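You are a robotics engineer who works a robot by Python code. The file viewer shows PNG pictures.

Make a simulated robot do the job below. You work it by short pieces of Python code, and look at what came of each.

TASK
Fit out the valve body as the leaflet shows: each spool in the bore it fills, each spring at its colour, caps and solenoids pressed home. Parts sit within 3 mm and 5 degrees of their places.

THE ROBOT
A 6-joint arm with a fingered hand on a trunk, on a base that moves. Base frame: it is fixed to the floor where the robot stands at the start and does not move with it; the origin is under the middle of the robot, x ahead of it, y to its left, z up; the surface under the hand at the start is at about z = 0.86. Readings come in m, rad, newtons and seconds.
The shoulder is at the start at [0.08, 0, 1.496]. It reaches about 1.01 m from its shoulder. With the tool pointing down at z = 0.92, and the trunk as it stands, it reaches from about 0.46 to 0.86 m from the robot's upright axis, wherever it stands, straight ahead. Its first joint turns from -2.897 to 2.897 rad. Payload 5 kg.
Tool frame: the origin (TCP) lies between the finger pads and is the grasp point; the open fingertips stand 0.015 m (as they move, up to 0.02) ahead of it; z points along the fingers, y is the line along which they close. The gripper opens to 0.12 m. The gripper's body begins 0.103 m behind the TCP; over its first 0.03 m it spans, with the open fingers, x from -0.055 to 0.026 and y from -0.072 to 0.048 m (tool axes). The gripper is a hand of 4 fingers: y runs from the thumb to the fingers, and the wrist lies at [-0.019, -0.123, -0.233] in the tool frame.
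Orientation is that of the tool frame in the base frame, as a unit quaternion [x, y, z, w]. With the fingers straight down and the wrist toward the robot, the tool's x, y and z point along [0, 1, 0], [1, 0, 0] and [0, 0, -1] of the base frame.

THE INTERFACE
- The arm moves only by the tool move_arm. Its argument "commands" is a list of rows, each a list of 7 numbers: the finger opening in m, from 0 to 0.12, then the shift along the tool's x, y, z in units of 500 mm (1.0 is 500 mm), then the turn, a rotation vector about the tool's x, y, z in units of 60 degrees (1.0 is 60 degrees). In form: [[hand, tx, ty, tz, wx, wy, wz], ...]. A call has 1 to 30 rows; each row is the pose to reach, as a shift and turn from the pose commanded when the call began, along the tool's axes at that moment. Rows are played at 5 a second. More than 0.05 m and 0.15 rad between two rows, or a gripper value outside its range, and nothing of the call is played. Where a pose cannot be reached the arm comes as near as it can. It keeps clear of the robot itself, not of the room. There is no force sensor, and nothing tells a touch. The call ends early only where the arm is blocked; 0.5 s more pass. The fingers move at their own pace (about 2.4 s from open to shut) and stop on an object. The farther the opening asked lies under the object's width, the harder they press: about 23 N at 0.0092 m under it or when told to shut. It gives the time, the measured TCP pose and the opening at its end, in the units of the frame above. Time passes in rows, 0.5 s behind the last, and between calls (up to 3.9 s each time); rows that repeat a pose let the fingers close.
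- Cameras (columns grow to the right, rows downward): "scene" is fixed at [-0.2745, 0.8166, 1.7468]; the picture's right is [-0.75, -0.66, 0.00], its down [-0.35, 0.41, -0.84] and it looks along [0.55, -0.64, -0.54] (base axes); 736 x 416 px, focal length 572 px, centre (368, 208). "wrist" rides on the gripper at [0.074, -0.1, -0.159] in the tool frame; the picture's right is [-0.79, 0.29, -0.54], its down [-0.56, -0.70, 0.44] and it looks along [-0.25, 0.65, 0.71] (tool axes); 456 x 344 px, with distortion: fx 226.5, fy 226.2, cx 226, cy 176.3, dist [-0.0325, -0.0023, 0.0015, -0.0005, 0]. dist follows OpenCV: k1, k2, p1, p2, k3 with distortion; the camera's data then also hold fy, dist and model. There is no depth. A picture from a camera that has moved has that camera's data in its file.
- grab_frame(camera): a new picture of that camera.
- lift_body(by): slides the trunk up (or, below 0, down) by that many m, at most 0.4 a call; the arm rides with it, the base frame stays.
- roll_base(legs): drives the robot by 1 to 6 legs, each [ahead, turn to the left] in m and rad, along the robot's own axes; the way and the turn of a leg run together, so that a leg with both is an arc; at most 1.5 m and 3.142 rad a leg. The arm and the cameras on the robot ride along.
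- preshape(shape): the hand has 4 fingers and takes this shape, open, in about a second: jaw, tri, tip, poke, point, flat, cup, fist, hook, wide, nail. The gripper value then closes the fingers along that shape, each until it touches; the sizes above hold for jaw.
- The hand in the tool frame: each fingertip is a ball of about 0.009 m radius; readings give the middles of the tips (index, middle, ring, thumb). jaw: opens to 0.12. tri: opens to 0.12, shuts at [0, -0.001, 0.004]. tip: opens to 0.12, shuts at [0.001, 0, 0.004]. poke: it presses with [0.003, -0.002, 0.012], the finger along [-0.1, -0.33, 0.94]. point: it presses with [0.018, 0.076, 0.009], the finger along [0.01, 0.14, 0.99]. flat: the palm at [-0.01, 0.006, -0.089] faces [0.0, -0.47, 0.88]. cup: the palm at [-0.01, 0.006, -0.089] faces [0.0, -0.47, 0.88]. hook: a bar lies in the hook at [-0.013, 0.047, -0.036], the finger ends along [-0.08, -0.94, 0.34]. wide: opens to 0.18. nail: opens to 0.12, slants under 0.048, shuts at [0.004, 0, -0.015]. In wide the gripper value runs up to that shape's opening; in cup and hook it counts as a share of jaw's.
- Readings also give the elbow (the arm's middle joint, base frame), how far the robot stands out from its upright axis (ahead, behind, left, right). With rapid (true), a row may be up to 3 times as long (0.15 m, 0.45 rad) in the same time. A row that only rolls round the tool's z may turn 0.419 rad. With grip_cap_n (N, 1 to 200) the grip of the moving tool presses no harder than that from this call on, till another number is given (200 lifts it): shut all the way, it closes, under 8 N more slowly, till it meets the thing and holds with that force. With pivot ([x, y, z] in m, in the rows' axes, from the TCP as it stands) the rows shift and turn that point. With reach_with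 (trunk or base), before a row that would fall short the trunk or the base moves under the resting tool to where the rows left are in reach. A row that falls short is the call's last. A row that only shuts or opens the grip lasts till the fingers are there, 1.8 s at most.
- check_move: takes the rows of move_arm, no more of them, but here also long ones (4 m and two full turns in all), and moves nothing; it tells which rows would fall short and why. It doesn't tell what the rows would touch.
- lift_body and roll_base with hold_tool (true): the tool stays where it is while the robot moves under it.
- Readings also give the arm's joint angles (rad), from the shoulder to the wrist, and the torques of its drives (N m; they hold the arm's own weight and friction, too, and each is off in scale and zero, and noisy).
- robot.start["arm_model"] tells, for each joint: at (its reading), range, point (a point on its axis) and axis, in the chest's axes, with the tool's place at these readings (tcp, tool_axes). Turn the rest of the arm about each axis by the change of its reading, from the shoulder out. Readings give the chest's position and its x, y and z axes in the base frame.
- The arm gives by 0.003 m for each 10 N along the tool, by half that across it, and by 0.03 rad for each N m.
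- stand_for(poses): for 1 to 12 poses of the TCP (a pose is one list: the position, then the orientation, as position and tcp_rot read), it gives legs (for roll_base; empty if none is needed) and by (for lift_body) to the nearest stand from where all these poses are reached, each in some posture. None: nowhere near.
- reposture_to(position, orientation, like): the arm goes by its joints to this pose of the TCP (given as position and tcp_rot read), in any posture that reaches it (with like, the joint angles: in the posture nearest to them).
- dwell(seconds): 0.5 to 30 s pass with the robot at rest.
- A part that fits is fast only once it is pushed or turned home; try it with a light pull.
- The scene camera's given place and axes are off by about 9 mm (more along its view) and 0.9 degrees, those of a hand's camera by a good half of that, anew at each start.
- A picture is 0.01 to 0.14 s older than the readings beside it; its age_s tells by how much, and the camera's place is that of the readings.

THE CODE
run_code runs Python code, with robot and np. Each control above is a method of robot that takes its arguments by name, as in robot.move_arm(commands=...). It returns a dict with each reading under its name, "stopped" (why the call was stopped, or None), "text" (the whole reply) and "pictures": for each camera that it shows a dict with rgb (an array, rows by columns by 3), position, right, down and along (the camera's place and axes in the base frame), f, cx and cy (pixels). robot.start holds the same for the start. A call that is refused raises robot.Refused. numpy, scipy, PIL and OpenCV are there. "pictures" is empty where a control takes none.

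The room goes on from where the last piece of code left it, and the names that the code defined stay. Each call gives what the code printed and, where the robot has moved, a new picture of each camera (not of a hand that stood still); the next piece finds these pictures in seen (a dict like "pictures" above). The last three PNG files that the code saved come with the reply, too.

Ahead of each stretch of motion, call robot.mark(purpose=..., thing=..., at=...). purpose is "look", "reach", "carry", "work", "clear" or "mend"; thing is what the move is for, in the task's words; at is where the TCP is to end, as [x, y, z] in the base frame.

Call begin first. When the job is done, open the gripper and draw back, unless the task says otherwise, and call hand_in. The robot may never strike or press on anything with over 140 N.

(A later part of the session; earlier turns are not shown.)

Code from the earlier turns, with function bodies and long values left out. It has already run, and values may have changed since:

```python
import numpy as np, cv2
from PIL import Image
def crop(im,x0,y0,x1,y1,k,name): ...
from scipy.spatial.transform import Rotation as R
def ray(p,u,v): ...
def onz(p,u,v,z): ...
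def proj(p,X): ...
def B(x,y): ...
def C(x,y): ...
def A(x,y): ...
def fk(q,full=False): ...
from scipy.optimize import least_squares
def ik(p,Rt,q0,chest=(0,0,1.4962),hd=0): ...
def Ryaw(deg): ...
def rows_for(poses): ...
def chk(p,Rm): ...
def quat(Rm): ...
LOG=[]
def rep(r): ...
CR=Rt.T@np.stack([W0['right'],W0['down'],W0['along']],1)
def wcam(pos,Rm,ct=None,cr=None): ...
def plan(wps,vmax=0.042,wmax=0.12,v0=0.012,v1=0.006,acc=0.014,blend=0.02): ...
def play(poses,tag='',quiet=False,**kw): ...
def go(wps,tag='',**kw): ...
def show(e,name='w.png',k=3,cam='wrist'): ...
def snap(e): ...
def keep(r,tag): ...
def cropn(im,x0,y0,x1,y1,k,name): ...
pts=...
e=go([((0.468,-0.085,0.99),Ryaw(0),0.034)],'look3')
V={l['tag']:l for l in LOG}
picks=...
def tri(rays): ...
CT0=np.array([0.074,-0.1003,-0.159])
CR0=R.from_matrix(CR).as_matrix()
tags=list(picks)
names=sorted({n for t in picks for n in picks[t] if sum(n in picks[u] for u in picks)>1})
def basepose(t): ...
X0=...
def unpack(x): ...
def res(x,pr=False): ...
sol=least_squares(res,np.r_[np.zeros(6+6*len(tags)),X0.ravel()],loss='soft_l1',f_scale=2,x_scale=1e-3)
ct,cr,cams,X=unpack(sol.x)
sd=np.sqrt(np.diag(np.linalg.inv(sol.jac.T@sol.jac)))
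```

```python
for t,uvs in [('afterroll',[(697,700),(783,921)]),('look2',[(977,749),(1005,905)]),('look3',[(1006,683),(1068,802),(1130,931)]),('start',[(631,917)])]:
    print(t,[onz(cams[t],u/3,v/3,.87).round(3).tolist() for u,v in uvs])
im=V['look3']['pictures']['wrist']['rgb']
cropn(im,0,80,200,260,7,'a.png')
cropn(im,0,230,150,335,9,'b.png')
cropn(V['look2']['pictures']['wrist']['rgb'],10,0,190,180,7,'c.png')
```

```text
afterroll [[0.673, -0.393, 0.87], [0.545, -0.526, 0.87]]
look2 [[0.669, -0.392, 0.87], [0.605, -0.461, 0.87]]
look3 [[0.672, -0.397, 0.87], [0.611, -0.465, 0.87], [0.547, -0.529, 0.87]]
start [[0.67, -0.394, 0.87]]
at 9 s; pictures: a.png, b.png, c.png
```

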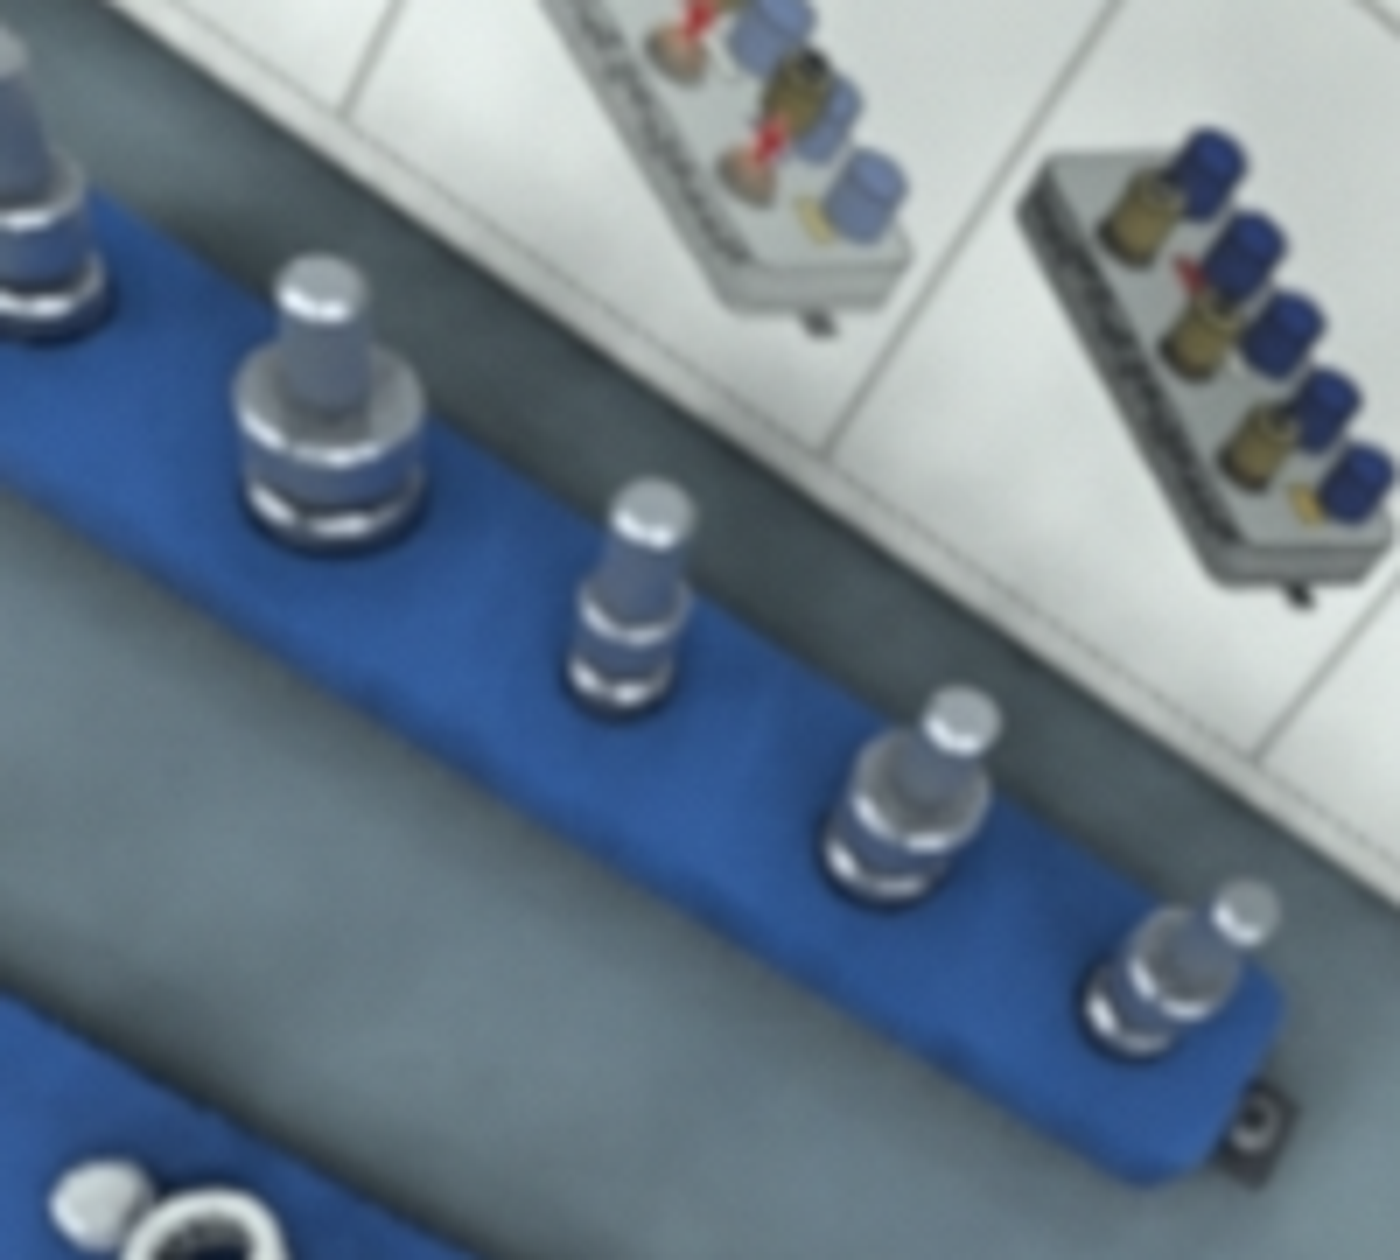

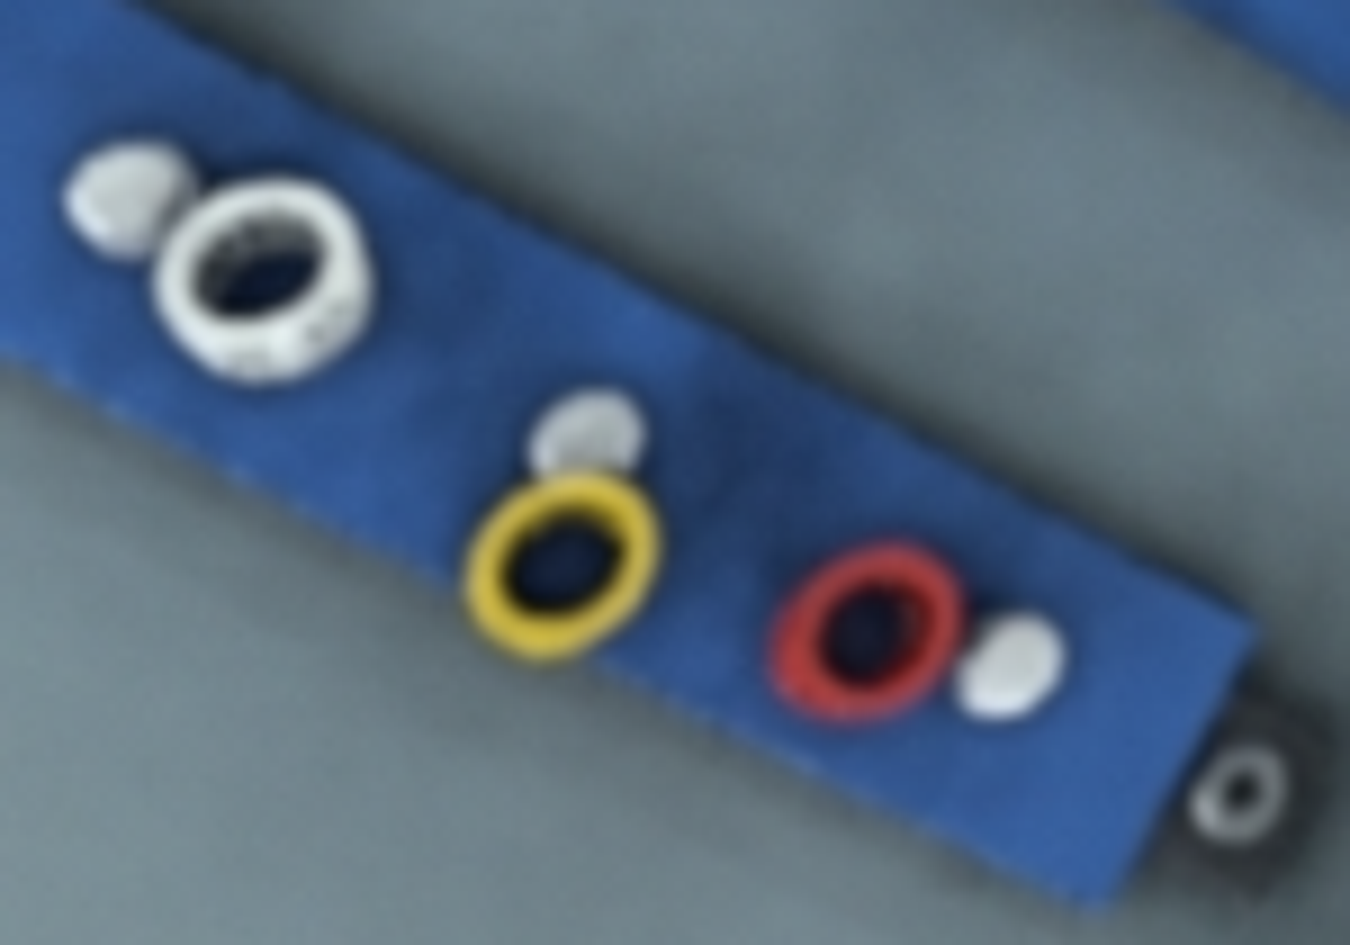

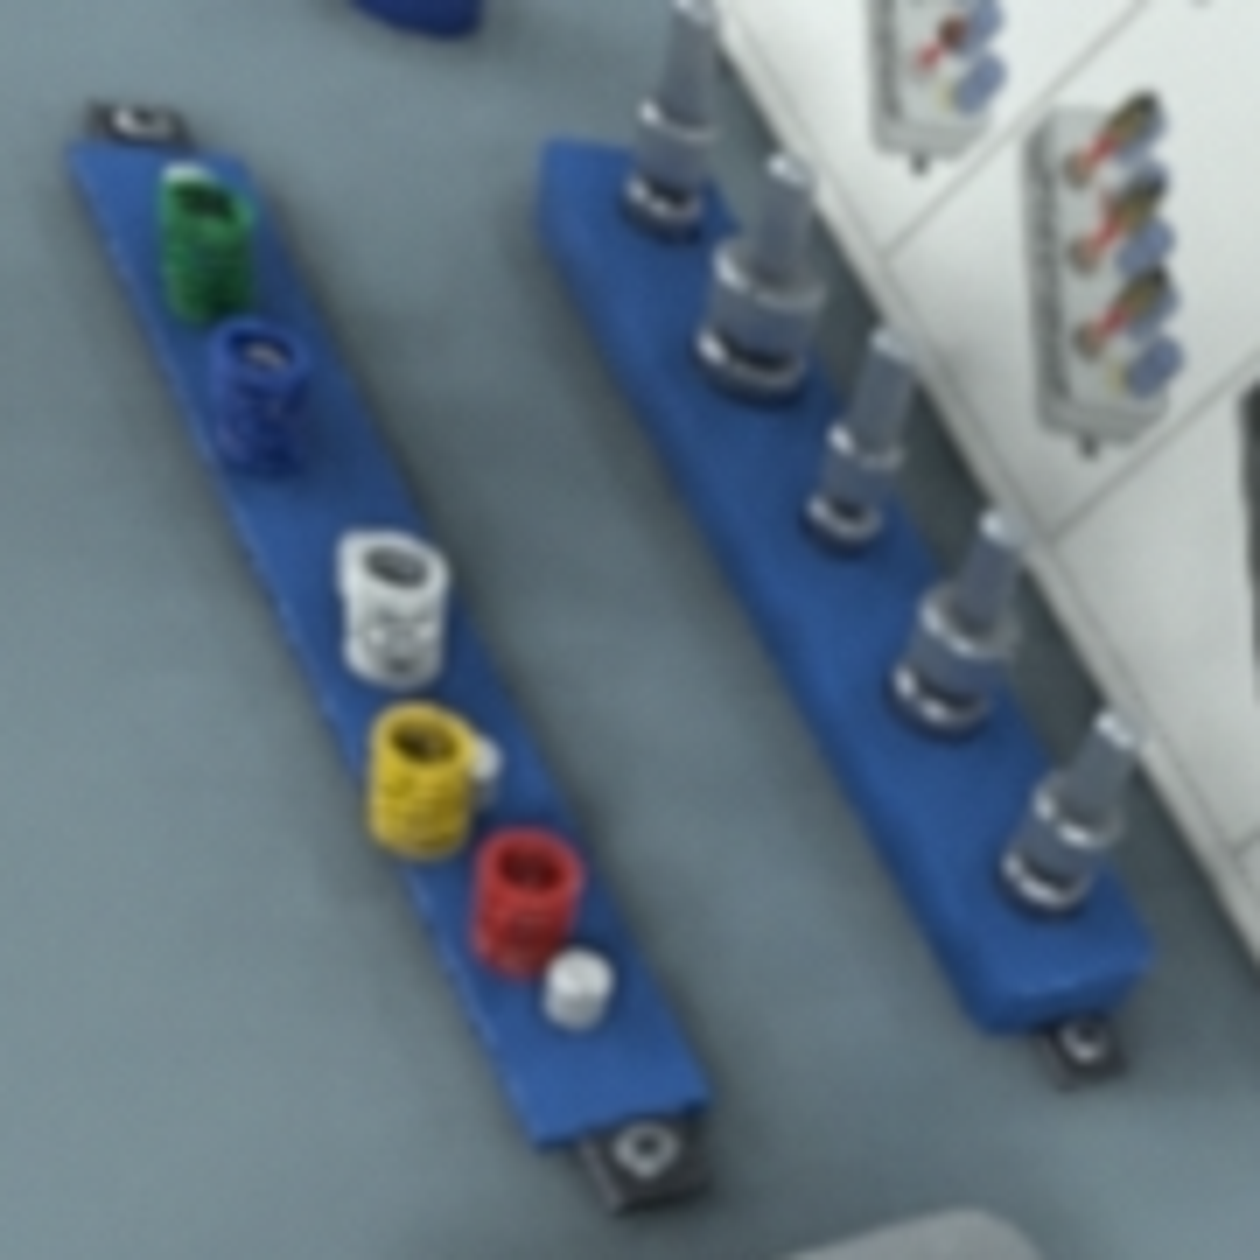

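```python
from scipy.ndimage import map_coordinates
picks['look2']['ring1']=picks['look2'].pop('ring2'); picks['look2']['ring2']=picks['look2'].pop('ring3'); picks['look3'].pop('bg')
names=sorted({n for t in picks for n in picks[t] if sum(n in picks[u] for u in picks)>1})
X0=np.array([tri([ray(cams[t],picks[t][n][0]/3,picks[t][n][1]/3) for t in tags if n in picks[t]]) for n in names])
sol=least_squares(res,np.r_[sol.x[:6+6*len(tags)],X0.ravel()],loss='soft_l1',f_scale=2,x_scale=1e-3)
res(sol.x,True); ct,cr,cams,X=unpack(sol.x); print(ct,np.degrees(sol.x[3:6]))
PX=dict(zip(names,X))
for n in names: print(n,PX[n],end='; ')
# rectified view of a horizontal plane
def rect(im,cam,z,x0,x1,y0,y1,res_=0.00025):
    xs=np.arange(x1,x0,-res_); ys=np.arange(y1,y0,-res_)
    XX,YY=np.meshgrid(xs,ys,indexing='ij'); uv=proj(cam,np.c_[XX.ravel(),YY.ravel(),np.full(XX.size,z)])-0.5
    return cv2.remap(im,uv[:,0].reshape(XX.shape).astype('f4'),uv[:,1].reshape(XX.shape).astype('f4'),cv2.INTER_CUBIC)
a=rect(V['look1']['pictures']['wrist']['rgb'],cams['look1'],.915,.28,.41,-.41,-.11,.0002)
b=rect(V['look2']['pictures']['wrist']['rgb'],cams['look2'],.915,.28,.41,-.41,-.11,.0002)
Image.fromarray(np.vstack([a,b])).save('a.png')
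```

```text
start [-0.2923 -0.8428 -1.5112] [ 0.1191 -0.2285  0.1549] {} 0.2298240895738224
afterroll [-0.1578 -0.4676  0.6733] [-0.0669  0.0702 -0.0142] {'ring1': [-0.2, 1.0], 'x34': [0.8, 0.0], 'x23': [-1.1, -0.6]} 0.4119162310973346
look1 [0.4075 0.8203 0.0707] [ 0.1366 -0.13   -0.0227] {} 0.2078477791044266
look2 [ 0.1045 -0.5104  0.1306] [-0.2336  0.1689 -0.057 ] {'rb': [0.7, -0.5], 'x23': [-0.3, 1.3]} 0.28031305627553355
look3 [-0.2628  0.4531 -0.4549] [-0.0343  0.0732 -0.0294] {'rb': [-0.8, 0.3], 'x23': [0.8, -0.1]} 0.2631955079765689
[ 0.0743 -0.1114 -0.1589] [ 0.6175  0.2883 -0.0239]
b67 [0.5375 0.0524 0.8739]; b78 [ 0.5318 -0.0477  0.8742]; bb [ 0.3735 -0.3137  0.9186]; bg [ 0.3797 -0.1527  0.917 ]; br [ 0.3787 -0.2065  0.9147]; bw [ 0.3747 -0.2602  0.9187]; capA [ 0.5234 -0.2739  0.8973]; g1 [ 0.3616 -0.137   0.9039]; g2 [ 0.3601 -0.1662  0.9047]; g3 [ 0.3491 -0.1659  0.9048]; g4 [ 0.3514 -0.1348  0.9009]; lbr [ 0.5253 -0.1556  0.8637]; ltr [ 0.6749 -0.1624  1.1236]; peg5 [ 0.3761 -0.0461  0.8762]; r1 [ 0.3596 -0.1913  0.904 ]; r2 [ 0.3578 -0.2205  0.9052]; r3 [ 0.3468 -0.2207  0.9053]; r4 [ 0.3484 -0.1903  0.9027]; rb [ 0.4697 -0.0809  0.8648]; ring1 [ 0.6714 -0.3932  0.8668]; ring2 [ 0.6137 -0.4676  0.8618]; ring3 [ 0.5473 -0.5291  0.863 ]; sb [ 0.3748 -0.0773  0.8667]; sp2 [0.4756 0.0996 0.9332]; sp3 [0.4729 0.0494 0.934 ]; sp4 [0.4719 0.0004 0.9322]; sp5 [ 0.47   -0.0496  0.9323]; sr [ 0.3729 -0.0299  0.8896]; sw [0.3771 0.0364 0.8919]; sy [ 0.3668 -0.0018  0.8903]; w1 [ 0.3575 -0.2454  0.9037]; w2 [ 0.3563 -0.2755  0.9027]; w3 [ 0.3442 -0.2746  0.9057]; w4 [ 0.3463 -0.2442  0.9025]; x23 [0.6011 0.0489 0.9854]; x34 [ 0.5985 -0.0492  0.9833];
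at 9 s; pictures: a.png
```

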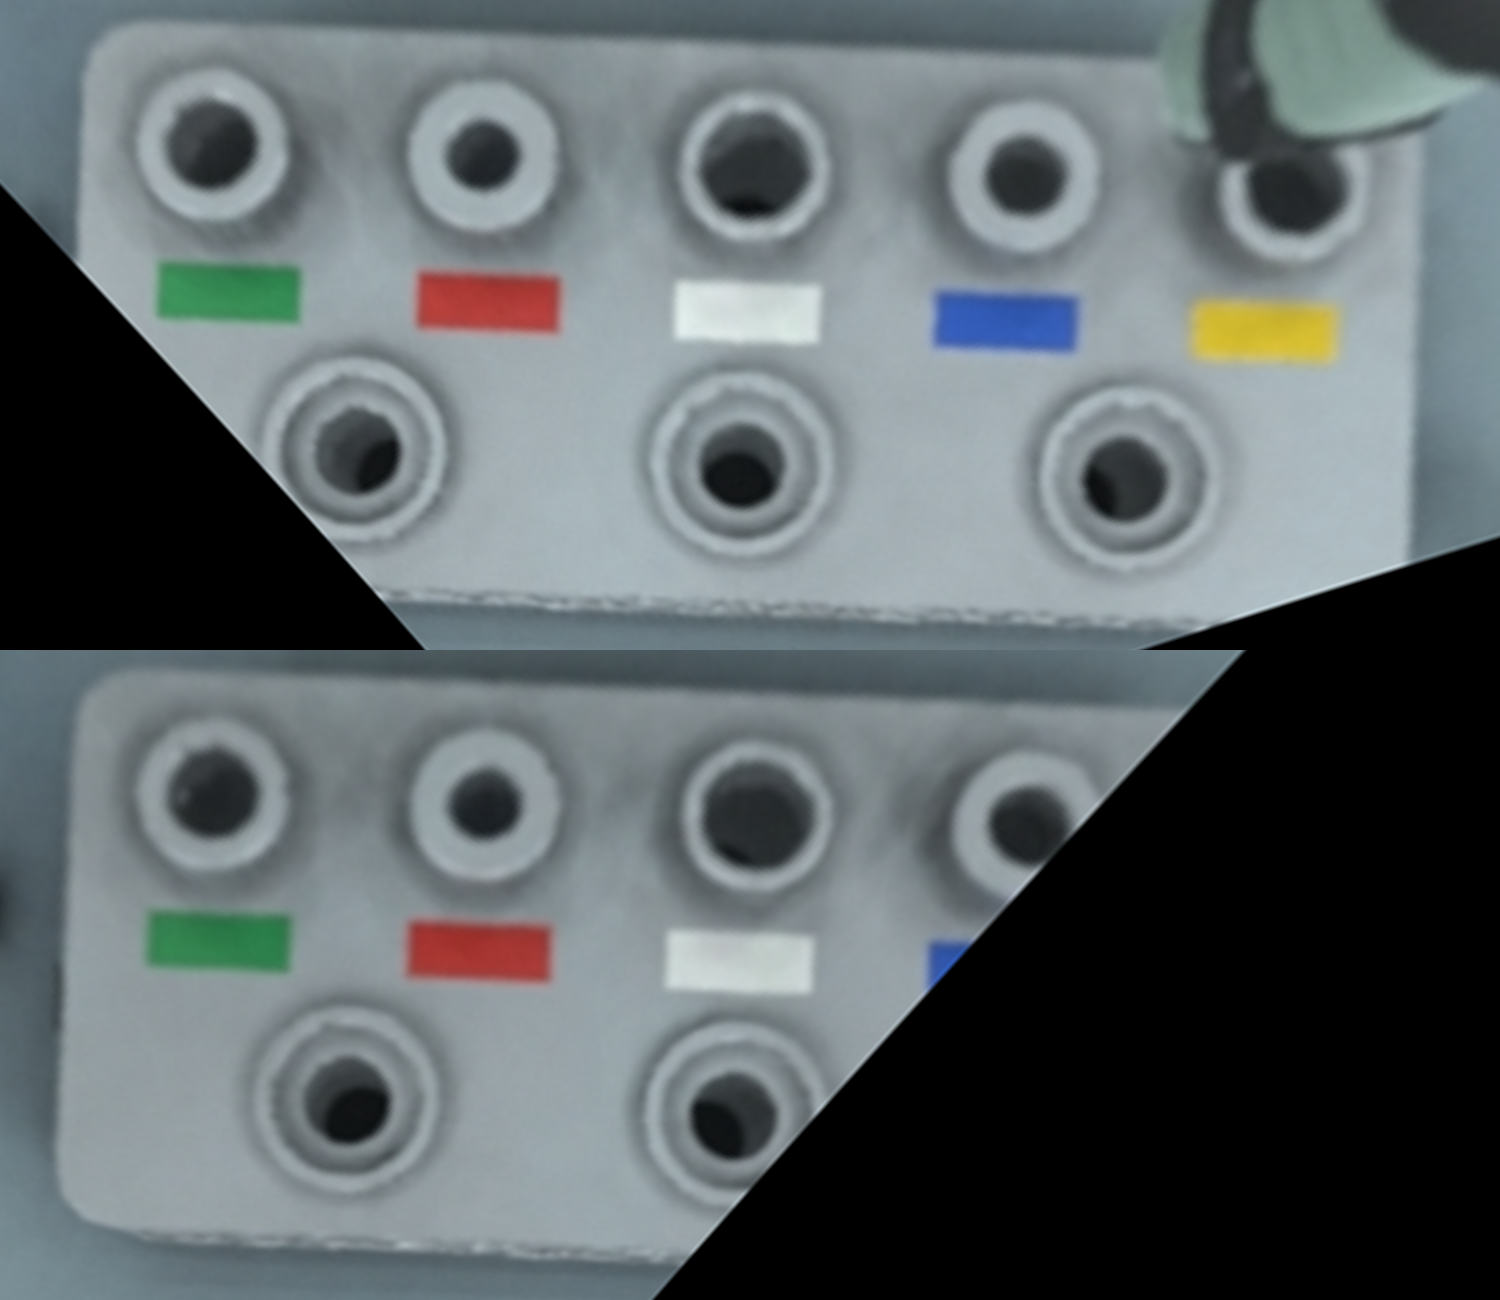

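```python
HAND=np.array([(203,222),(213,178),(226,152),(246,128),(286,106),(300,95),(456,115),(456,328),(378,268),(347,220),(287,266),(262,273),(203,254)],np.int32)
HM=np.zeros((344,456),np.uint8); cv2.fillPoly(HM,[HAND],1)
G=dict(bx=.3762,by=-.2610,th=-0.0385,d=.054,zb=.9155,zt=.9035,rb=.015,r0=.0092,r1=.0073,r2=.0112,r3=.0081,r4=.0102,px=-.0255,pw=.006,pl=.015,sx=-.0585,sd=.081,rs=.0190,zs=.9055,rh=.009,zh=.9035,sy=0.,py=0.)
def b2w(g,u,v,z):
    c,s_=np.cos(g['th']),np.sin(g['th']); u=np.asarray(u,float); v=np.asarray(v,float)
    return np.stack([g['bx']+c*u-s_*v,g['by']+s_*u+c*v,np.zeros_like(u+v)+z],-1)
def bore(i,g=None): g=g or G; return b2w(g,0,(2-i)*g['d'],g['zb'])
def seat(i,g=None): g=g or G; return b2w(g,g['sx'],(1-i)*g['sd']+g['sy'],g['zt'])
ANG=np.linspace(0,2*np.pi,28,endpoint=False); UC=np.c_[np.cos(ANG),np.sin(ANG),0*ANG]
GRAY=np.array([1,1,1])/3.
PCH=[np.array([-1,1,0.]),np.array([1,-1,0.]),GRAY,np.array([-1,0,1.]),np.array([.5,.5,-1])]
def body_prims(g):
    """name -> (points, outward normals, channel, sign of gradient going outward)"""
    o={}
    for i in range(5):
        c=bore(i,g)
        o['in%d'%i]=(c+UC*g['r%d'%i],UC,GRAY,+1)
        o['out%d'%i]=(c+UC*g['rb'],UC,GRAY,-1)
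        v0=(2-i)*g['d']+g['py']; a=np.linspace(-.8,.8,8); b=np.linspace(-.5,.5,3)
        u=np.r_[np.full(8,1.),np.full(8,-1.),b,b]*g['pw']+g['px']; v=np.r_[a,a,np.ones(3),-np.ones(3)]*g['pl']+v0
        n=np.array([[1,0,0]]*8+[[-1,0,0]]*8+[[0,1,0]]*3+[[0,-1,0]]*3,float)@R.from_euler('z',g['th']).as_matrix().T
        o['patch%d'%i]=(b2w(g,u,v,g['zt']),n,PCH[i],-1)
    for i in range(3):
        c=seat(i,g)
        o['rim%d'%i]=(c*[1,1,0]+[0,0,g['zs']]+UC*g['rs'],UC,GRAY,-1)
        o['hole%d'%i]=(c*[1,1,0]+[0,0,g['zh']]+UC*g['rh'],UC,GRAY,+1)
    return o
def lin_im(im): return im.astype(float)
def find_edges(im,cam,P,N,ch,sg,rng=2.0,thr=4,mask=None):
    uv=proj(cam,P); up=proj(cam,P+N*1e-4)
    T=np.cross(N,[0,0,1.]); tv=proj(cam,P+T*1e-4)-uv; n=np.c_[-tv[:,1],tv[:,0]]; n/=np.linalg.norm(n,axis=1)[:,None]
    n*=np.sign(np.sum(n*(up-uv),1))[:,None]
    return search(im,uv,n,ch,sg,rng,thr,mask,front=(P-cam['position'])@cam['along']>0.05)
def search(im,uv,n,ch,sg,rng,thr,mask,front=True):
    I=im.astype(float)@ch; ts=np.arange(-rng-.5,rng+.51,.25)
    q=uv[:,None,:]+n[:,None,:]*ts[None,:,None]-0.5
    pr=map_coordinates(I,[q[...,1],q[...,0]],order=3,mode='nearest')
    gr=(pr[:,4:]-pr[:,:-4]); gr=gr*sg if sg else np.abs(gr); tt=ts[2:-2]
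    k=gr.argmax(1); ok=(k>0)&(k<len(tt)-1); kk=np.clip(k,1,len(tt)-2); ii=np.arange(len(k))
    a,b,c=gr[ii,kk-1],gr[ii,kk],gr[ii,kk+1]; off=tt[kk]+.25*(a-c)/(2*(a-2*b+c)-1e-9)
    ok&=(b>thr)&(uv[:,0]>3)&(uv[:,0]<im.shape[1]-3)&(uv[:,1]>3)&(uv[:,1]<im.shape[0]-3)&front
    if mask is not None:
        ok&=mask[np.clip(uv[:,1].astype(int),0,im.shape[0]-1),np.clip(uv[:,0].astype(int),0,im.shape[1]-1)]==0
    return uv+n*off[:,None],n,ok,b
CAL={'ct':ct.copy(),'cr':cr.copy()}
DP={t:sol.x[6+6*i:12+6*i].copy() for i,t in enumerate(tags)}
def vcam(t,d=None,ct=None,cr=None):
    p_,R_=V[t]['cmd'][:2]; d=DP.get(t,np.zeros(6)) if d is None else d
    return wcam(p_+d[:3],R.from_rotvec(d[3:]).as_matrix()@R_,CAL['ct'] if ct is None else ct,CAL['cr'] if cr is None else cr)
VM={}; VSKIP={}
TIPOBS=[('start',0,(720,479)),('start',1,(768,511)),('look1',0,(682,559)),('look1',1,(735,595))]
def big_ba(vt,iters=3,rng=2.0):
    global PX
    gk=list(G); nm=sorted({n for t in picks for n in picks[t] if sum(n in picks[u] for u in picks)>1 and n not in('bg','br','bw','bb') and not(n[0] in 'grw' and n[1].isdigit())})
    for it in range(iters):
        prim=body_prims(G); obs={}
        for t in vt:
            obs[t]=[]
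            if t in('start',): continue
            for n,(P,N,ch,sg) in prim.items():
                if n in VSKIP.get(t,()): continue
                e_,n_,ok,b=find_edges(V[t]['pictures']['wrist']['rgb'],vcam(t),P,N,ch,sg,rng if it else rng+1,mask=VM.get(t,HM))
                if ok.sum()>=5: obs[t].append((n,ok,e_[ok],n_[ok]))
        x0=np.r_[CAL['ct']-CT0,R.from_matrix(CAL['cr']@CR0.T).as_rotvec(),np.concatenate([DP.get(t,np.zeros(6)) for t in vt]),[G[k] for k in gk],np.concatenate([PX[n] for n in nm])]
        o1=6+6*len(vt); o2=o1+len(gk)
        def f(x,pr=False):
            ct=CT0+x[:3]; cr=R.from_rotvec(x[3:6]).as_matrix()@CR0; g=dict(zip(gk,x[o1:o2])); X=x[o2:].reshape(-1,3); prim=body_prims(g)
            out=[x[:3]/0.006,x[3:6]/0.008]
            c0=wcam([0,0,0],np.eye(3),ct,cr)
            for t,k,uv in TIPOBS: out.append((proj(c0,np.array(V[t]['fingertips'][k]))[0]-np.array(uv)/3)/1.2)
            for i,t in enumerate(vt):
                d=x[6+6*i:12+6*i]; cam=vcam(t,d,ct,cr)
                out+=[d[:3]/(0.0015 if t=='start' else 0.0007),d[3:]/0.0025]
                ns=[n for n in picks.get(t,{}) if n in nm]
                if ns: out.append((proj(cam,X[[nm.index(n) for n in ns]])-np.array([picks[t][n] for n in ns])/3).ravel()/0.45)
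                rr=[]
                if obs[t]:
                    uv=proj(cam,np.vstack([prim[n][0][ok] for n,ok,_,_ in obs[t]])); rr=np.sum((uv-np.vstack([o[2] for o in obs[t]]))*np.vstack([o[3] for o in obs[t]]),1); out.append(rr/0.5)
                if pr: print(t,(d[:3]*1000).round(2),np.degrees(d[3:]).round(2),len(rr),np.std(rr).round(2) if len(rr) else '')
            return np.concatenate(out)
        so=least_squares(f,x0,loss='soft_l1',f_scale=1.5,x_scale=1e-3,max_nfev=15); x=so.x
        CAL['ct']=CT0+x[:3]; CAL['cr']=R.from_rotvec(x[3:6]).as_matrix()@CR0
        for i,t in enumerate(vt): DP[t]=x[6+6*i:12+6*i].copy()
        G.update(zip(gk,map(float,x[o1:o2]))); PX.update(zip(nm,x[o2:].reshape(-1,3)))
    f(x,True); sd=np.sqrt(np.diag(np.linalg.pinv(so.jac.T@so.jac)))
    print('ct',CAL['ct'],'+-',(sd[:3]*1000).round(1),'rot',np.degrees(x[3:6]).round(2),'+-',np.degrees(sd[3:6]).round(2))
    print({k:round(G[k]*1000,2) for k in G})
big_ba(tags)
for i in range(5): print(bore(i))
for n in ['sp5','sp4','sp3','sp2','ring1','capA','lbr']: print(n,PX[n])
def overlay(im,cam,ptsets,box,k,name,cols=None):
    x0,y0,x1,y1=box; I=np.array(Image.fromarray(im[y0:y1,x0:x1]).resize(((x1-x0)*k,(y1-y0)*k),Image.BICUBIC))
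    for j,P in enumerate(ptsets):
        for u,v in proj(cam,P):
            if abs(u)<2000 and abs(v)<2000: cv2.circle(I,(int(round((u-x0)*k-.5)),int(round((v-y0)*k-.5))),1,(255,0,255) if cols is None else cols[j],-1)
    if name: Image.fromarray(I).save(name)
    return I
overlay(V['look1']['pictures']['wrist']['rgb'],vcam('look1'),[v[0] for v in body_prims(G).values()],(0,120,250,335),5,'a.png');
```

```text
start [ 0.  -0.5 -1.5] [ 0.09 -0.16  0.09] 0 
afterroll [ 0.08 -0.4   0.44] [-0.03  0.02  0.03] 98 0.21
look1 [0.36 0.68 0.8 ] [ 0.07 -0.05 -0.13] 526 0.2
look2 [-0.33 -0.22 -0.45] [-0.19  0.06 -0.  ] 374 0.2
look3 [-0.1   0.12 -0.38] [-0.    0.07  0.01] 24 0.19
ct [ 0.0739 -0.1132 -0.161 ] +- [1.1 1.7 1.9] rot [ 0.54  0.16 -0.04] +- [0.2  0.12 0.2 ]
{'bx': 374.61, 'by': -261.84, 'th': -37.97, 'd': 53.83, 'zb': 919.63, 'zt': 908.79, 'rb': 14.82, 'r0': 8.89, 'r1': 6.98, 'r2': 10.9, 'r3': 7.92, 'r4': 9.82, 'px': -25.74, 'pw': 5.8, 'pl': 14.78, 'sx': -57.53, 'sd': 79.96, 'rs': 18.79, 'zs': 910.83, 'rh': 8.86, 'zh': 908.29, 'sy': -0.0, 'py': 0.06}
[ 0.3787 -0.1543  0.9196]
[ 0.3766 -0.2081  0.9196]
[ 0.3746 -0.2618  0.9196]
[ 0.3726 -0.3156  0.9196]
[ 0.3705 -0.3694  0.9196]
sp5 [ 0.4688 -0.0508  0.9344]
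sp4 [ 0.4708 -0.0007  0.9341]
sp3 [0.4716 0.0484 0.936 ]
sp2 [0.4741 0.0986 0.9351]
ring1 [ 0.67   -0.3939  0.8705]
capA [ 0.5224 -0.2753  0.8999]
lbr [ 0.5242 -0.1568  0.866 ]
at 9 s; pictures: a.png
```

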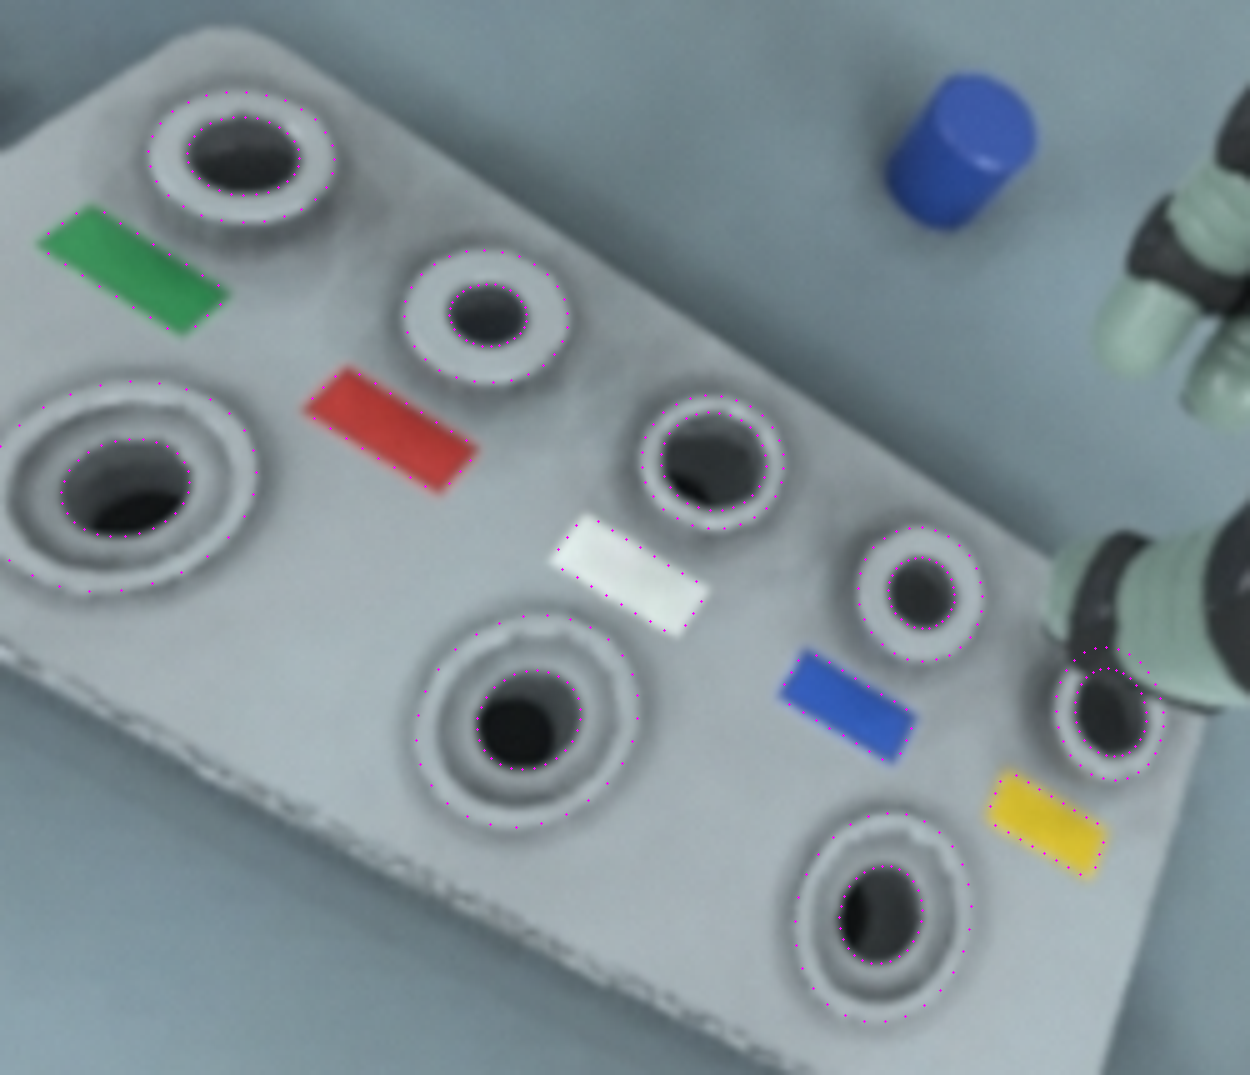

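```python
def sil(cam,c,a,r,hs):
    c=np.array(c,float); a=np.array(a,float); a=a/np.linalg.norm(a)
    v=cam['position']-c; v=v-a*(v@a); D=np.linalg.norm(v); v/=D; w=np.cross(a,v)
    ca=r/D; sa=np.sqrt(1-ca*ca); P=[];N=[]
    for sgn in(1,-1):
        n=ca*v+sgn*sa*w
        for h in hs: P.append(c+a*h+n*r); N.append(n)
    return np.array(P),np.array(N)
def sil_edges(im,cam,P,N,a,ch,sg,rng=2.,thr=4,mask=None):
    uv=proj(cam,P); tv=proj(cam,P+np.array(a)*1e-4)-uv; n=np.c_[-tv[:,1],tv[:,0]]; n/=np.linalg.norm(n,axis=1)[:,None]
    n*=np.sign(np.sum(n*(proj(cam,P+N*1e-4)-uv),1))[:,None]
    return search(im,uv,n,ch,sg,rng,thr,mask)
def sideview(im,cam,c,z0,z1,half=.018,res_=.0001):
    v=cam['position']-np.array([c[0],c[1],0]); v[2]=0; v/=np.linalg.norm(v); w=np.cross([0,0,1.],v)
    zs=np.arange(z1,z0,-res_); ws=np.arange(-half,half,res_); ZZ,WW=np.meshgrid(zs,ws,indexing='ij')
    Pp=np.array([c[0],c[1],0])+WW.ravel()[:,None]*w+ZZ.ravel()[:,None]*[0,0,1.]
    uv=proj(cam,Pp)-.5
    I=cv2.remap(im,uv[:,0].reshape(ZZ.shape).astype('f4'),uv[:,1].reshape(ZZ.shape).astype('f4'),cv2.INTER_CUBIC)
    for z in np.arange(np.ceil(z0*100)/100,z1,.01):
        y=int((z1-z)/res_); cv2.line(I,(0,y),(12,y),(255,255,0),1); cv2.putText(I,'%d'%round(z*1000),(14,y+4),0,.4,(255,255,0),1)
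    for w_ in np.arange(-.015,.0151,.005): x=int(round((w_+half)/res_)); cv2.line(I,(x,0),(x,10),(255,255,0),1); cv2.line(I,(x,I.shape[0]-10),(x,I.shape[0]),(255,255,0),1)
    return I
SP={5:PX['sp5'][:2].copy(),4:PX['sp4'][:2].copy(),3:PX['sp3'][:2].copy(),2:PX['sp2'][:2].copy(),1:np.array([.476,.1485])}
rows=[]
for t in['look2','look3']:
    rows.append(np.hstack([sideview(V[t]['pictures']['wrist']['rgb'],vcam(t),SP[i],.865,.945,.017,.00012) for i in range(1,6)]))
Image.fromarray(np.vstack(rows)).save('a.png')
Image.fromarray(sideview(V['look1']['pictures']['wrist']['rgb'],vcam('look1'),SP[5],.865,.945,.02,.0001)).save('b.png')
```

```text
at 9 s; pictures: a.png, b.png
```

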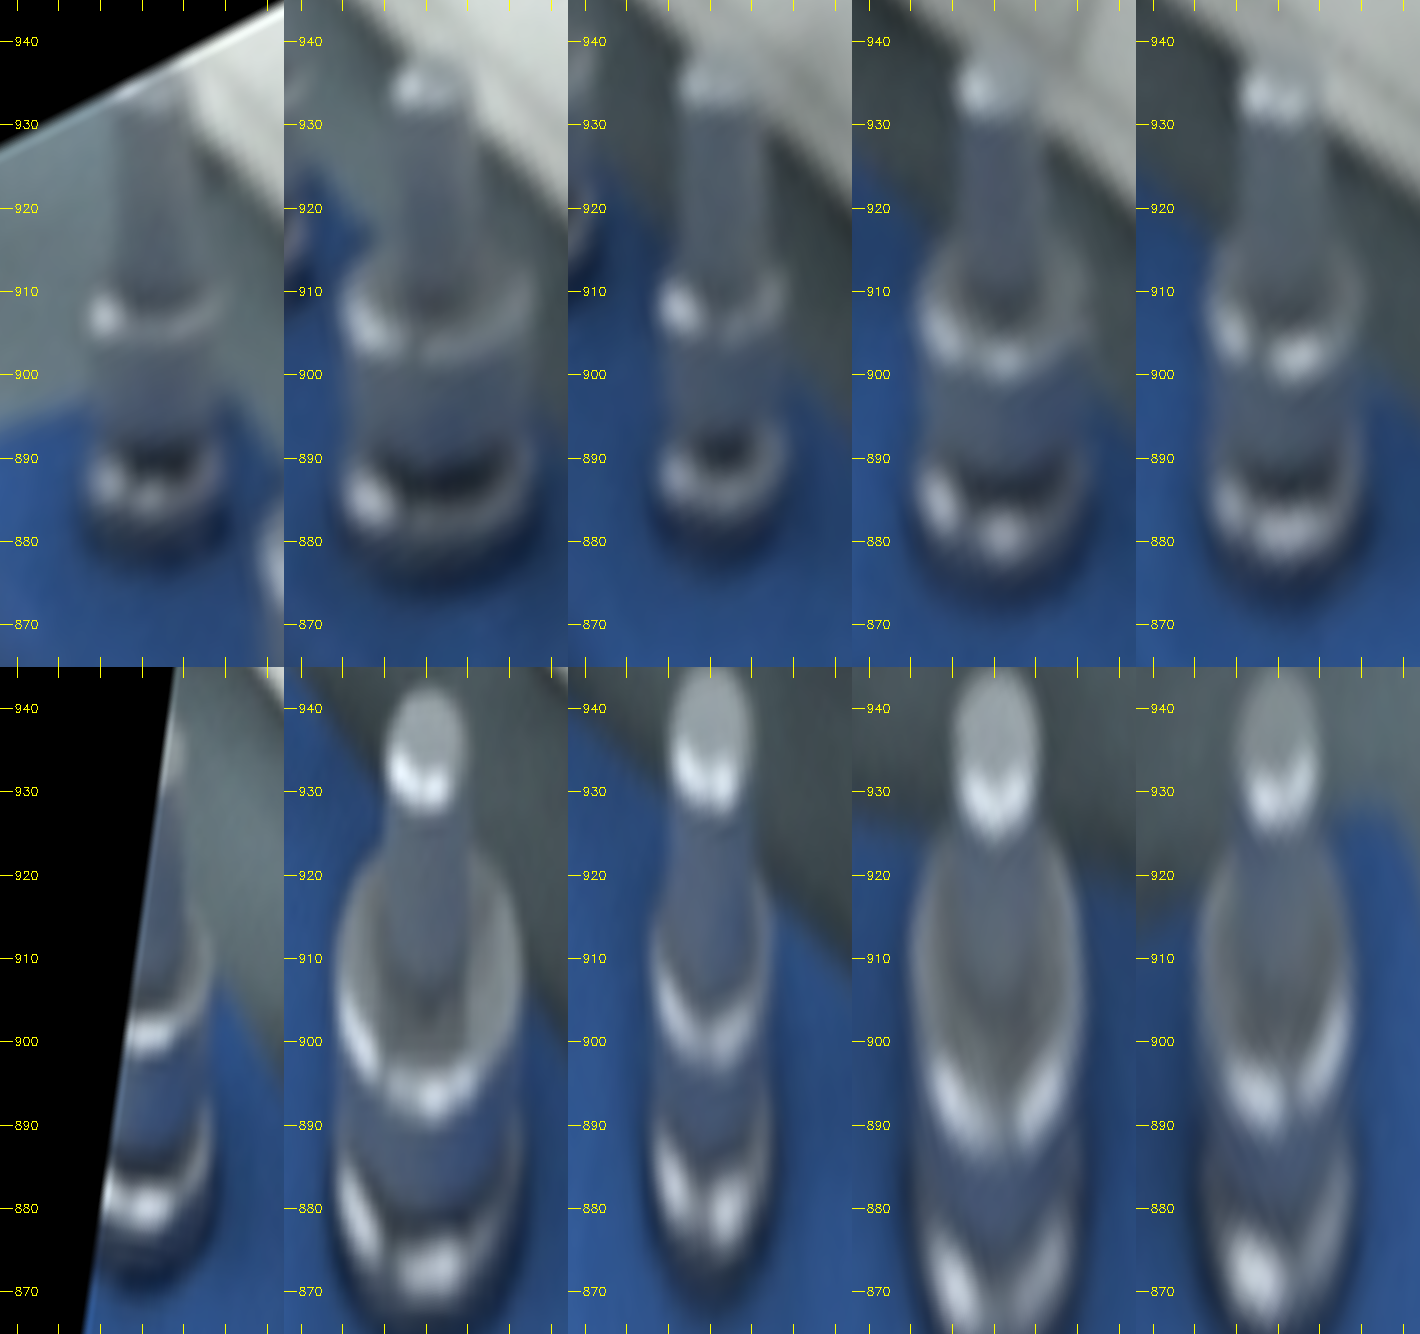

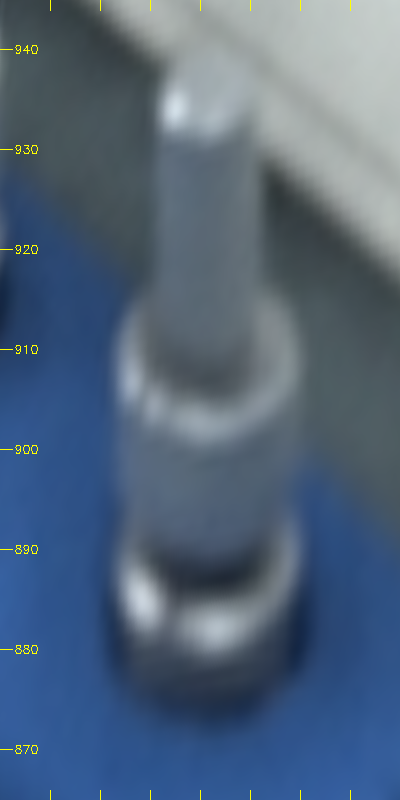

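```python
def search(im,uv,n,ch,sg,rng,thr,mask,front=True):
    I=(255*(im.astype(float)/255)**2.2)@ch; ts=np.arange(-rng-.5,rng+.51,.25)
    q=uv[:,None,:]+n[:,None,:]*ts[None,:,None]-0.5
    I=cv2.GaussianBlur(I,(0,0),0.5)
    pr=map_coordinates(I,[q[...,1],q[...,0]],order=3,mode='nearest')
    gr=(pr[:,4:]-pr[:,:-4]); gr=gr*sg if sg else np.abs(gr); tt=ts[2:-2]
    k=gr.argmax(1); ok=(k>0)&(k<len(tt)-1); kk=np.clip(k,1,len(tt)-2); ii=np.arange(len(k))
    a,b,c=gr[ii,kk-1],gr[ii,kk],gr[ii,kk+1]; off=tt[kk]+.25*(a-c)/(2*(a-2*b+c)-1e-9)
    ok&=(b>thr)&(uv[:,0]>3)&(uv[:,0]<im.shape[1]-3)&(uv[:,1]>3)&(uv[:,1]<im.shape[0]-3)&front
    if mask is not None:
        ok&=mask[np.clip(uv[:,1].astype(int),0,im.shape[0]-1),np.clip(uv[:,0].astype(int),0,im.shape[1]-1)]==0
    return uv+n*off[:,None],n,ok,b
big_ba(tags,2)
BLUE=np.array([-1,0,1.]); RED=np.array([1,0,0.])
SR={1:.008,2:.011,3:.007,4:.010,5:.009}
def fit_spool(i,vts,pr=True):
    x=np.r_[SP[i],SR[i],.005,.935]
    def prim(x,cam):
        c=np.r_[x[:2],0]
        return [sil(cam,c,[0,0,1],x[2],np.arange(.888,.909,.002))+(BLUE,+1,'s'),
                (c+[0,0,x[4]]+UC*x[3],UC,RED,-1,'c')]
    for it in range(3):
        obs=[]
        for t in vts:
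            cam=vcam(t); im=V[t]['pictures']['wrist']['rgb']
            for j,(P,N,ch,sg,k) in enumerate(prim(x,cam)):
                e_,n_,ok,b=sil_edges(im,cam,P,N,[0,0,1],ch,sg,2,3,HM) if k=='s' else find_edges(im,cam,P,N,ch,sg,2,10,HM)
                if ok.sum()>2: obs.append((cam,j,ok,e_[ok],n_[ok],t))
        f=lambda x:np.concatenate([np.sum((proj(cam,prim(x,cam)[j][0][ok])-e_)*n_,1) for cam,j,ok,e_,n_,t in obs]+[[(x[4]-.935)/.002,(x[3]-.005)/.001]])
        so=least_squares(f,x,loss='soft_l1',f_scale=.3,x_scale=1e-3); x=so.x
    if pr: print(i,(x*1000).round(2),so.fun.std().round(2),[(o[5],o[1],int(o[2].sum())) for o in obs])
    return x
for i in range(1,6):
    x=fit_spool(i,['look1','look2','look3']); SP[i]=x[:2]
```

```text
start [-0.03 -0.46 -1.59] [ 0.08 -0.16  0.1 ] 0 
afterroll [ 0.12 -0.34  0.52] [-0.04  0.04  0.04] 99 0.21
look1 [0.34 0.71 0.8 ] [ 0.1  -0.07 -0.13] 526 0.21
look2 [-0.33 -0.21 -0.42] [-0.2   0.07 -0.01] 374 0.21
look3 [-0.12  0.04 -0.48] [-0.02  0.06  0.01] 24 0.15
ct [ 0.074  -0.1129 -0.1609] +- [1.1 1.8 1.9] rot [ 0.59  0.12 -0.02] +- [0.2  0.12 0.2 ]
{'bx': 374.52, 'by': -261.89, 'th': -38.35, 'd': 53.8, 'zb': 919.79, 'zt': 908.49, 'rb': 14.63, 'r0': 9.39, 'r1': 7.46, 'r2': 11.31, 'r3': 8.37, 'r4': 10.34, 'px': -25.45, 'pw': 6.39, 'pl': 15.39, 'sx': -57.42, 'sd': 79.92, 'rs': 18.69, 'zs': 910.96, 'rh': 9.17, 'zh': 907.95, 'sy': 0.0, 'py': 0.09}
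1 [478.07 149.17   6.54   5.   935.  ] 0.69 [('look2', 0, 12), ('look3', 0, 10)]
2 [475.31  99.23   9.59   4.57 933.49] 0.57 [('look2', 0, 14), ('look2', 1, 18), ('look3', 0, 12), ('look3', 1, 28)]
3 [473.51  48.84   5.6    4.72 933.91] 0.46 [('look2', 0, 12), ('look2', 1, 16), ('look3', 0, 8), ('look3', 1, 28)]
4 [471.67  -1.31  12.51   4.8  934.17] 0.39 [('look2', 0, 10), ('look2', 1, 16), ('look3', 0, 22), ('look3', 1, 28)]
5 [468.56 -50.99   9.81   4.62 935.49] 0.73 [('look1', 0, 13), ('look1', 1, 14), ('look2', 0, 15), ('look2', 1, 17), ('look3', 0, 15), ('look3', 1, 28)]
at 9 s; pictures: none, as the robot has not moved
```

```python
GAM=1.0
def search(im,uv,n,ch,sg,rng,thr,mask,front=True):
    I=(255*(im.astype(float)/255)**GAM)@ch; ts=np.arange(-rng-.5,rng+.51,.25)
    q=uv[:,None,:]+n[:,None,:]*ts[None,:,None]-0.5
    I=cv2.GaussianBlur(I,(0,0),0.4)
    pr=map_coordinates(I,[q[...,1],q[...,0]],order=3,mode='nearest')
    gr=(pr[:,4:]-pr[:,:-4]); gr=gr*sg if sg else np.abs(gr); tt=ts[2:-2]
    k=gr.argmax(1); ok=(k>0)&(k<len(tt)-1); kk=np.clip(k,1,len(tt)-2); ii=np.arange(len(k))
    a,b,c=gr[ii,kk-1],gr[ii,kk],gr[ii,kk+1]; off=tt[kk]+.25*(a-c)/(2*(a-2*b+c)-1e-9)
    ok&=(b>thr)&(uv[:,0]>3)&(uv[:,0]<im.shape[1]-3)&(uv[:,1]>3)&(uv[:,1]<im.shape[0]-3)&front
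    if mask is not None:
        ok&=mask[np.clip(uv[:,1].astype(int),0,im.shape[0]-1),np.clip(uv[:,0].astype(int),0,im.shape[1]-1)]==0
    return uv+n*off[:,None],n,ok,b
big_ba(tags,2)
try:
    import matplotlib; matplotlib.use('Agg'); import matplotlib.pyplot as plt; print('mpl ok')
except Exception as ex: print(ex)
SP={5:np.array([.4688,-.0508]),4:np.array([.4707,-.0009]),3:np.array([.4726,.049]),2:np.array([.4745,.0989]),1:np.array([.4764,.1488])}
def profile(im,cam,c,z0,z1,half=.017):
    v=cam['position']-np.array([c[0],c[1],0]); v[2]=0; v/=np.linalg.norm(v); w=np.cross([0,0,1.],v)
    zs=np.linspace(z0,z1,12); ws=np.arange(-half,half,.0001); ZZ,WW=np.meshgrid(zs,ws,indexing='ij')
    uv=proj(cam,np.array([c[0],c[1],0])+WW.ravel()[:,None]*w+ZZ.ravel()[:,None]*[0,0,1.])-.5
    return ws,np.stack([map_coordinates(im[...,k].astype(float),[uv[:,1],uv[:,0]],order=3,mode='nearest').reshape(ZZ.shape).mean(0) for k in range(3)],1),w
def halfcross(ws,p,r):
    out=[]
    for sg in(-1,1):
        m=(ws*sg>r-.0025)&(ws*sg<r+.0025); g=np.abs(np.gradient(p))[m]; g=np.clip(g-g.max()*.5,0,None); out.append((ws[m]*g).sum()/g.sum())
    return out
for t,ii in [('look3',[2,3,4,5]),('look2',[1,2,3,4,5]),('look1',[5])]:
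    for i in ii:
        o=[]
        for z0,z1,r_ in[(.887,.891,SR[i]),(.895,.903,SR[i]),(.906,.911,SR[i]),(.918,.928,.005),(.934,.936,.005)]:
            ws,pf,w=profile(V[t]['pictures']['wrist']['rgb'],vcam(t),SP[i],z0,z1)
            a,b=halfcross(ws,pf[:,0],r_); o.append('%5.1f/%5.2f'%((b-a)*1000,(a+b)*500))
        print(t,i,w.round(2),o)
```

```text
start [ 0.01 -0.5  -1.51] [ 0.09 -0.17  0.09] 0 
afterroll [ 0.08 -0.4   0.44] [-0.03  0.02  0.03] 98 0.21
look1 [0.36 0.69 0.79] [ 0.07 -0.05 -0.13] 526 0.19
look2 [-0.33 -0.22 -0.45] [-0.19  0.06 -0.  ] 374 0.19
look3 [-0.11  0.12 -0.37] [-0.    0.07  0.01] 24 0.18
ct [ 0.0739 -0.1132 -0.161 ] +- [1.1 1.7 1.9] rot [ 0.54  0.16 -0.04] +- [0.2  0.12 0.2 ]
{'bx': 374.6, 'by': -261.84, 'th': -38.0, 'd': 53.82, 'zb': 919.63, 'zt': 908.81, 'rb': 14.81, 'r0': 8.89, 'r1': 6.98, 'r2': 10.9, 'r3': 7.91, 'r4': 9.82, 'px': -25.74, 'pw': 5.8, 'pl': 14.78, 'sx': -57.53, 'sd': 79.95, 'rs': 18.78, 'zs': 910.84, 'rh': 8.85, 'zh': 908.28, 'sy': -0.01, 'py': 0.06}
No module named 'matplotlib'
look3 2 [ 0.68 -0.74  0.  ] [' 22.7/ 0.27', ' 21.2/ 0.33', ' 22.5/ 0.27', '  8.7/-0.77', '  9.4/-0.03']
look3 3 [ 0.45 -0.89  0.  ] [' 14.5/ 0.19', ' 12.1/ 0.04', ' 14.8/ 0.18', '  7.9/-0.84', '  9.7/ 0.15']
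look3 4 [ 0.09 -1.    0.  ] [' 19.6/ 0.25', ' 18.8/ 0.35', ' 20.6/ 0.17', '  6.6/ 0.11', '  9.9/ 0.17']
look3 5 [-0.33 -0.94  0.  ] [' 17.2/ 0.09', ' 16.8/-0.27', ' 18.7/-0.31', '  8.7/ 1.28', '  9.6/-0.09']
look2 1 [ 0.87 -0.49  0.  ] [' 14.9/ 0.89', ' 14.0/-0.26', ' 14.2/ 0.88', '  9.1/ 1.20', '  9.2/ 1.15']
look2 2 [ 0.84 -0.55  0.  ] [' 22.3/ 1.17', ' 22.3/ 1.48', ' 22.9/ 1.29', '  9.0/ 1.07', '  9.4/ 1.04']
look2 3 [ 0.79 -0.61  0.  ] [' 14.4/ 0.94', ' 14.1/ 1.13', ' 14.4/ 0.88', ' 10.5/ 1.15', '  9.2/ 0.71']
look2 4 [ 0.73 -0.69  0.  ] [' 20.0/ 0.79', ' 16.7/-0.33', ' 20.2/ 0.99', ' 10.7/ 0.98', '  9.6/ 0.55']
look2 5 [ 0.63 -0.78  0.  ] [' 18.1/ 0.70', ' 16.4/ 0.19', ' 18.6/ 0.75', ' 10.6/ 0.57', '  9.9/ 0.62']
look1 5 [ 0.71 -0.7   0.  ] [' 17.9/ 0.74', ' 18.1/ 0.74', ' 18.0/ 0.79', ' 10.6/ 0.86', '  9.7/ 1.05']
at 9 s; pictures: none, as the robot has not moved
```

```python
SP={5:np.array([.4696,-.0510]),4:np.array([.4716,-.0011]),3:np.array([.4735,.0488]),2:np.array([.4754,.0987]),1:np.array([.4773,.1486])}
R0=Ryaw(0)
def reg(e): V[e['tag']]=e; return e
tp=np.r_[SP[5]-[.002,0],.931]
robot.mark(purpose='reach',thing='18 mm spool',at=tp.tolist())
e=reg(go([(tp+[0,0,.03],R0,.03),(tp,R0,.026)],'pre5',blend=.015))
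print(e['fingertips'],e['joint torques'])
cropn(e['pictures']['wrist']['rgb'],130,140,300,290,8,'a.png')
cropn(e['pictures']['scene']['rgb'],330,190,420,280,10,'b.png')
```

```text
t 10.7 stopped None pos [0.4677, -0.0506, 0.9311] err mm [0.1 0.4 0.1] rot err deg [0.   0.16 0.16] w 0.0253
[[0.0102, 0.0211, 0.0045], [-0.0121, 0.0216, 0.0043], [-0.0328, -0.0082, -0.067], [-0.0009, -0.0222, 0.0043]] [-1.35, 16.71, 0.09, 10.4, 0.64, 1.36, -0.35]
at 11 s; pictures: scene, wrist, a.png, b.png
```

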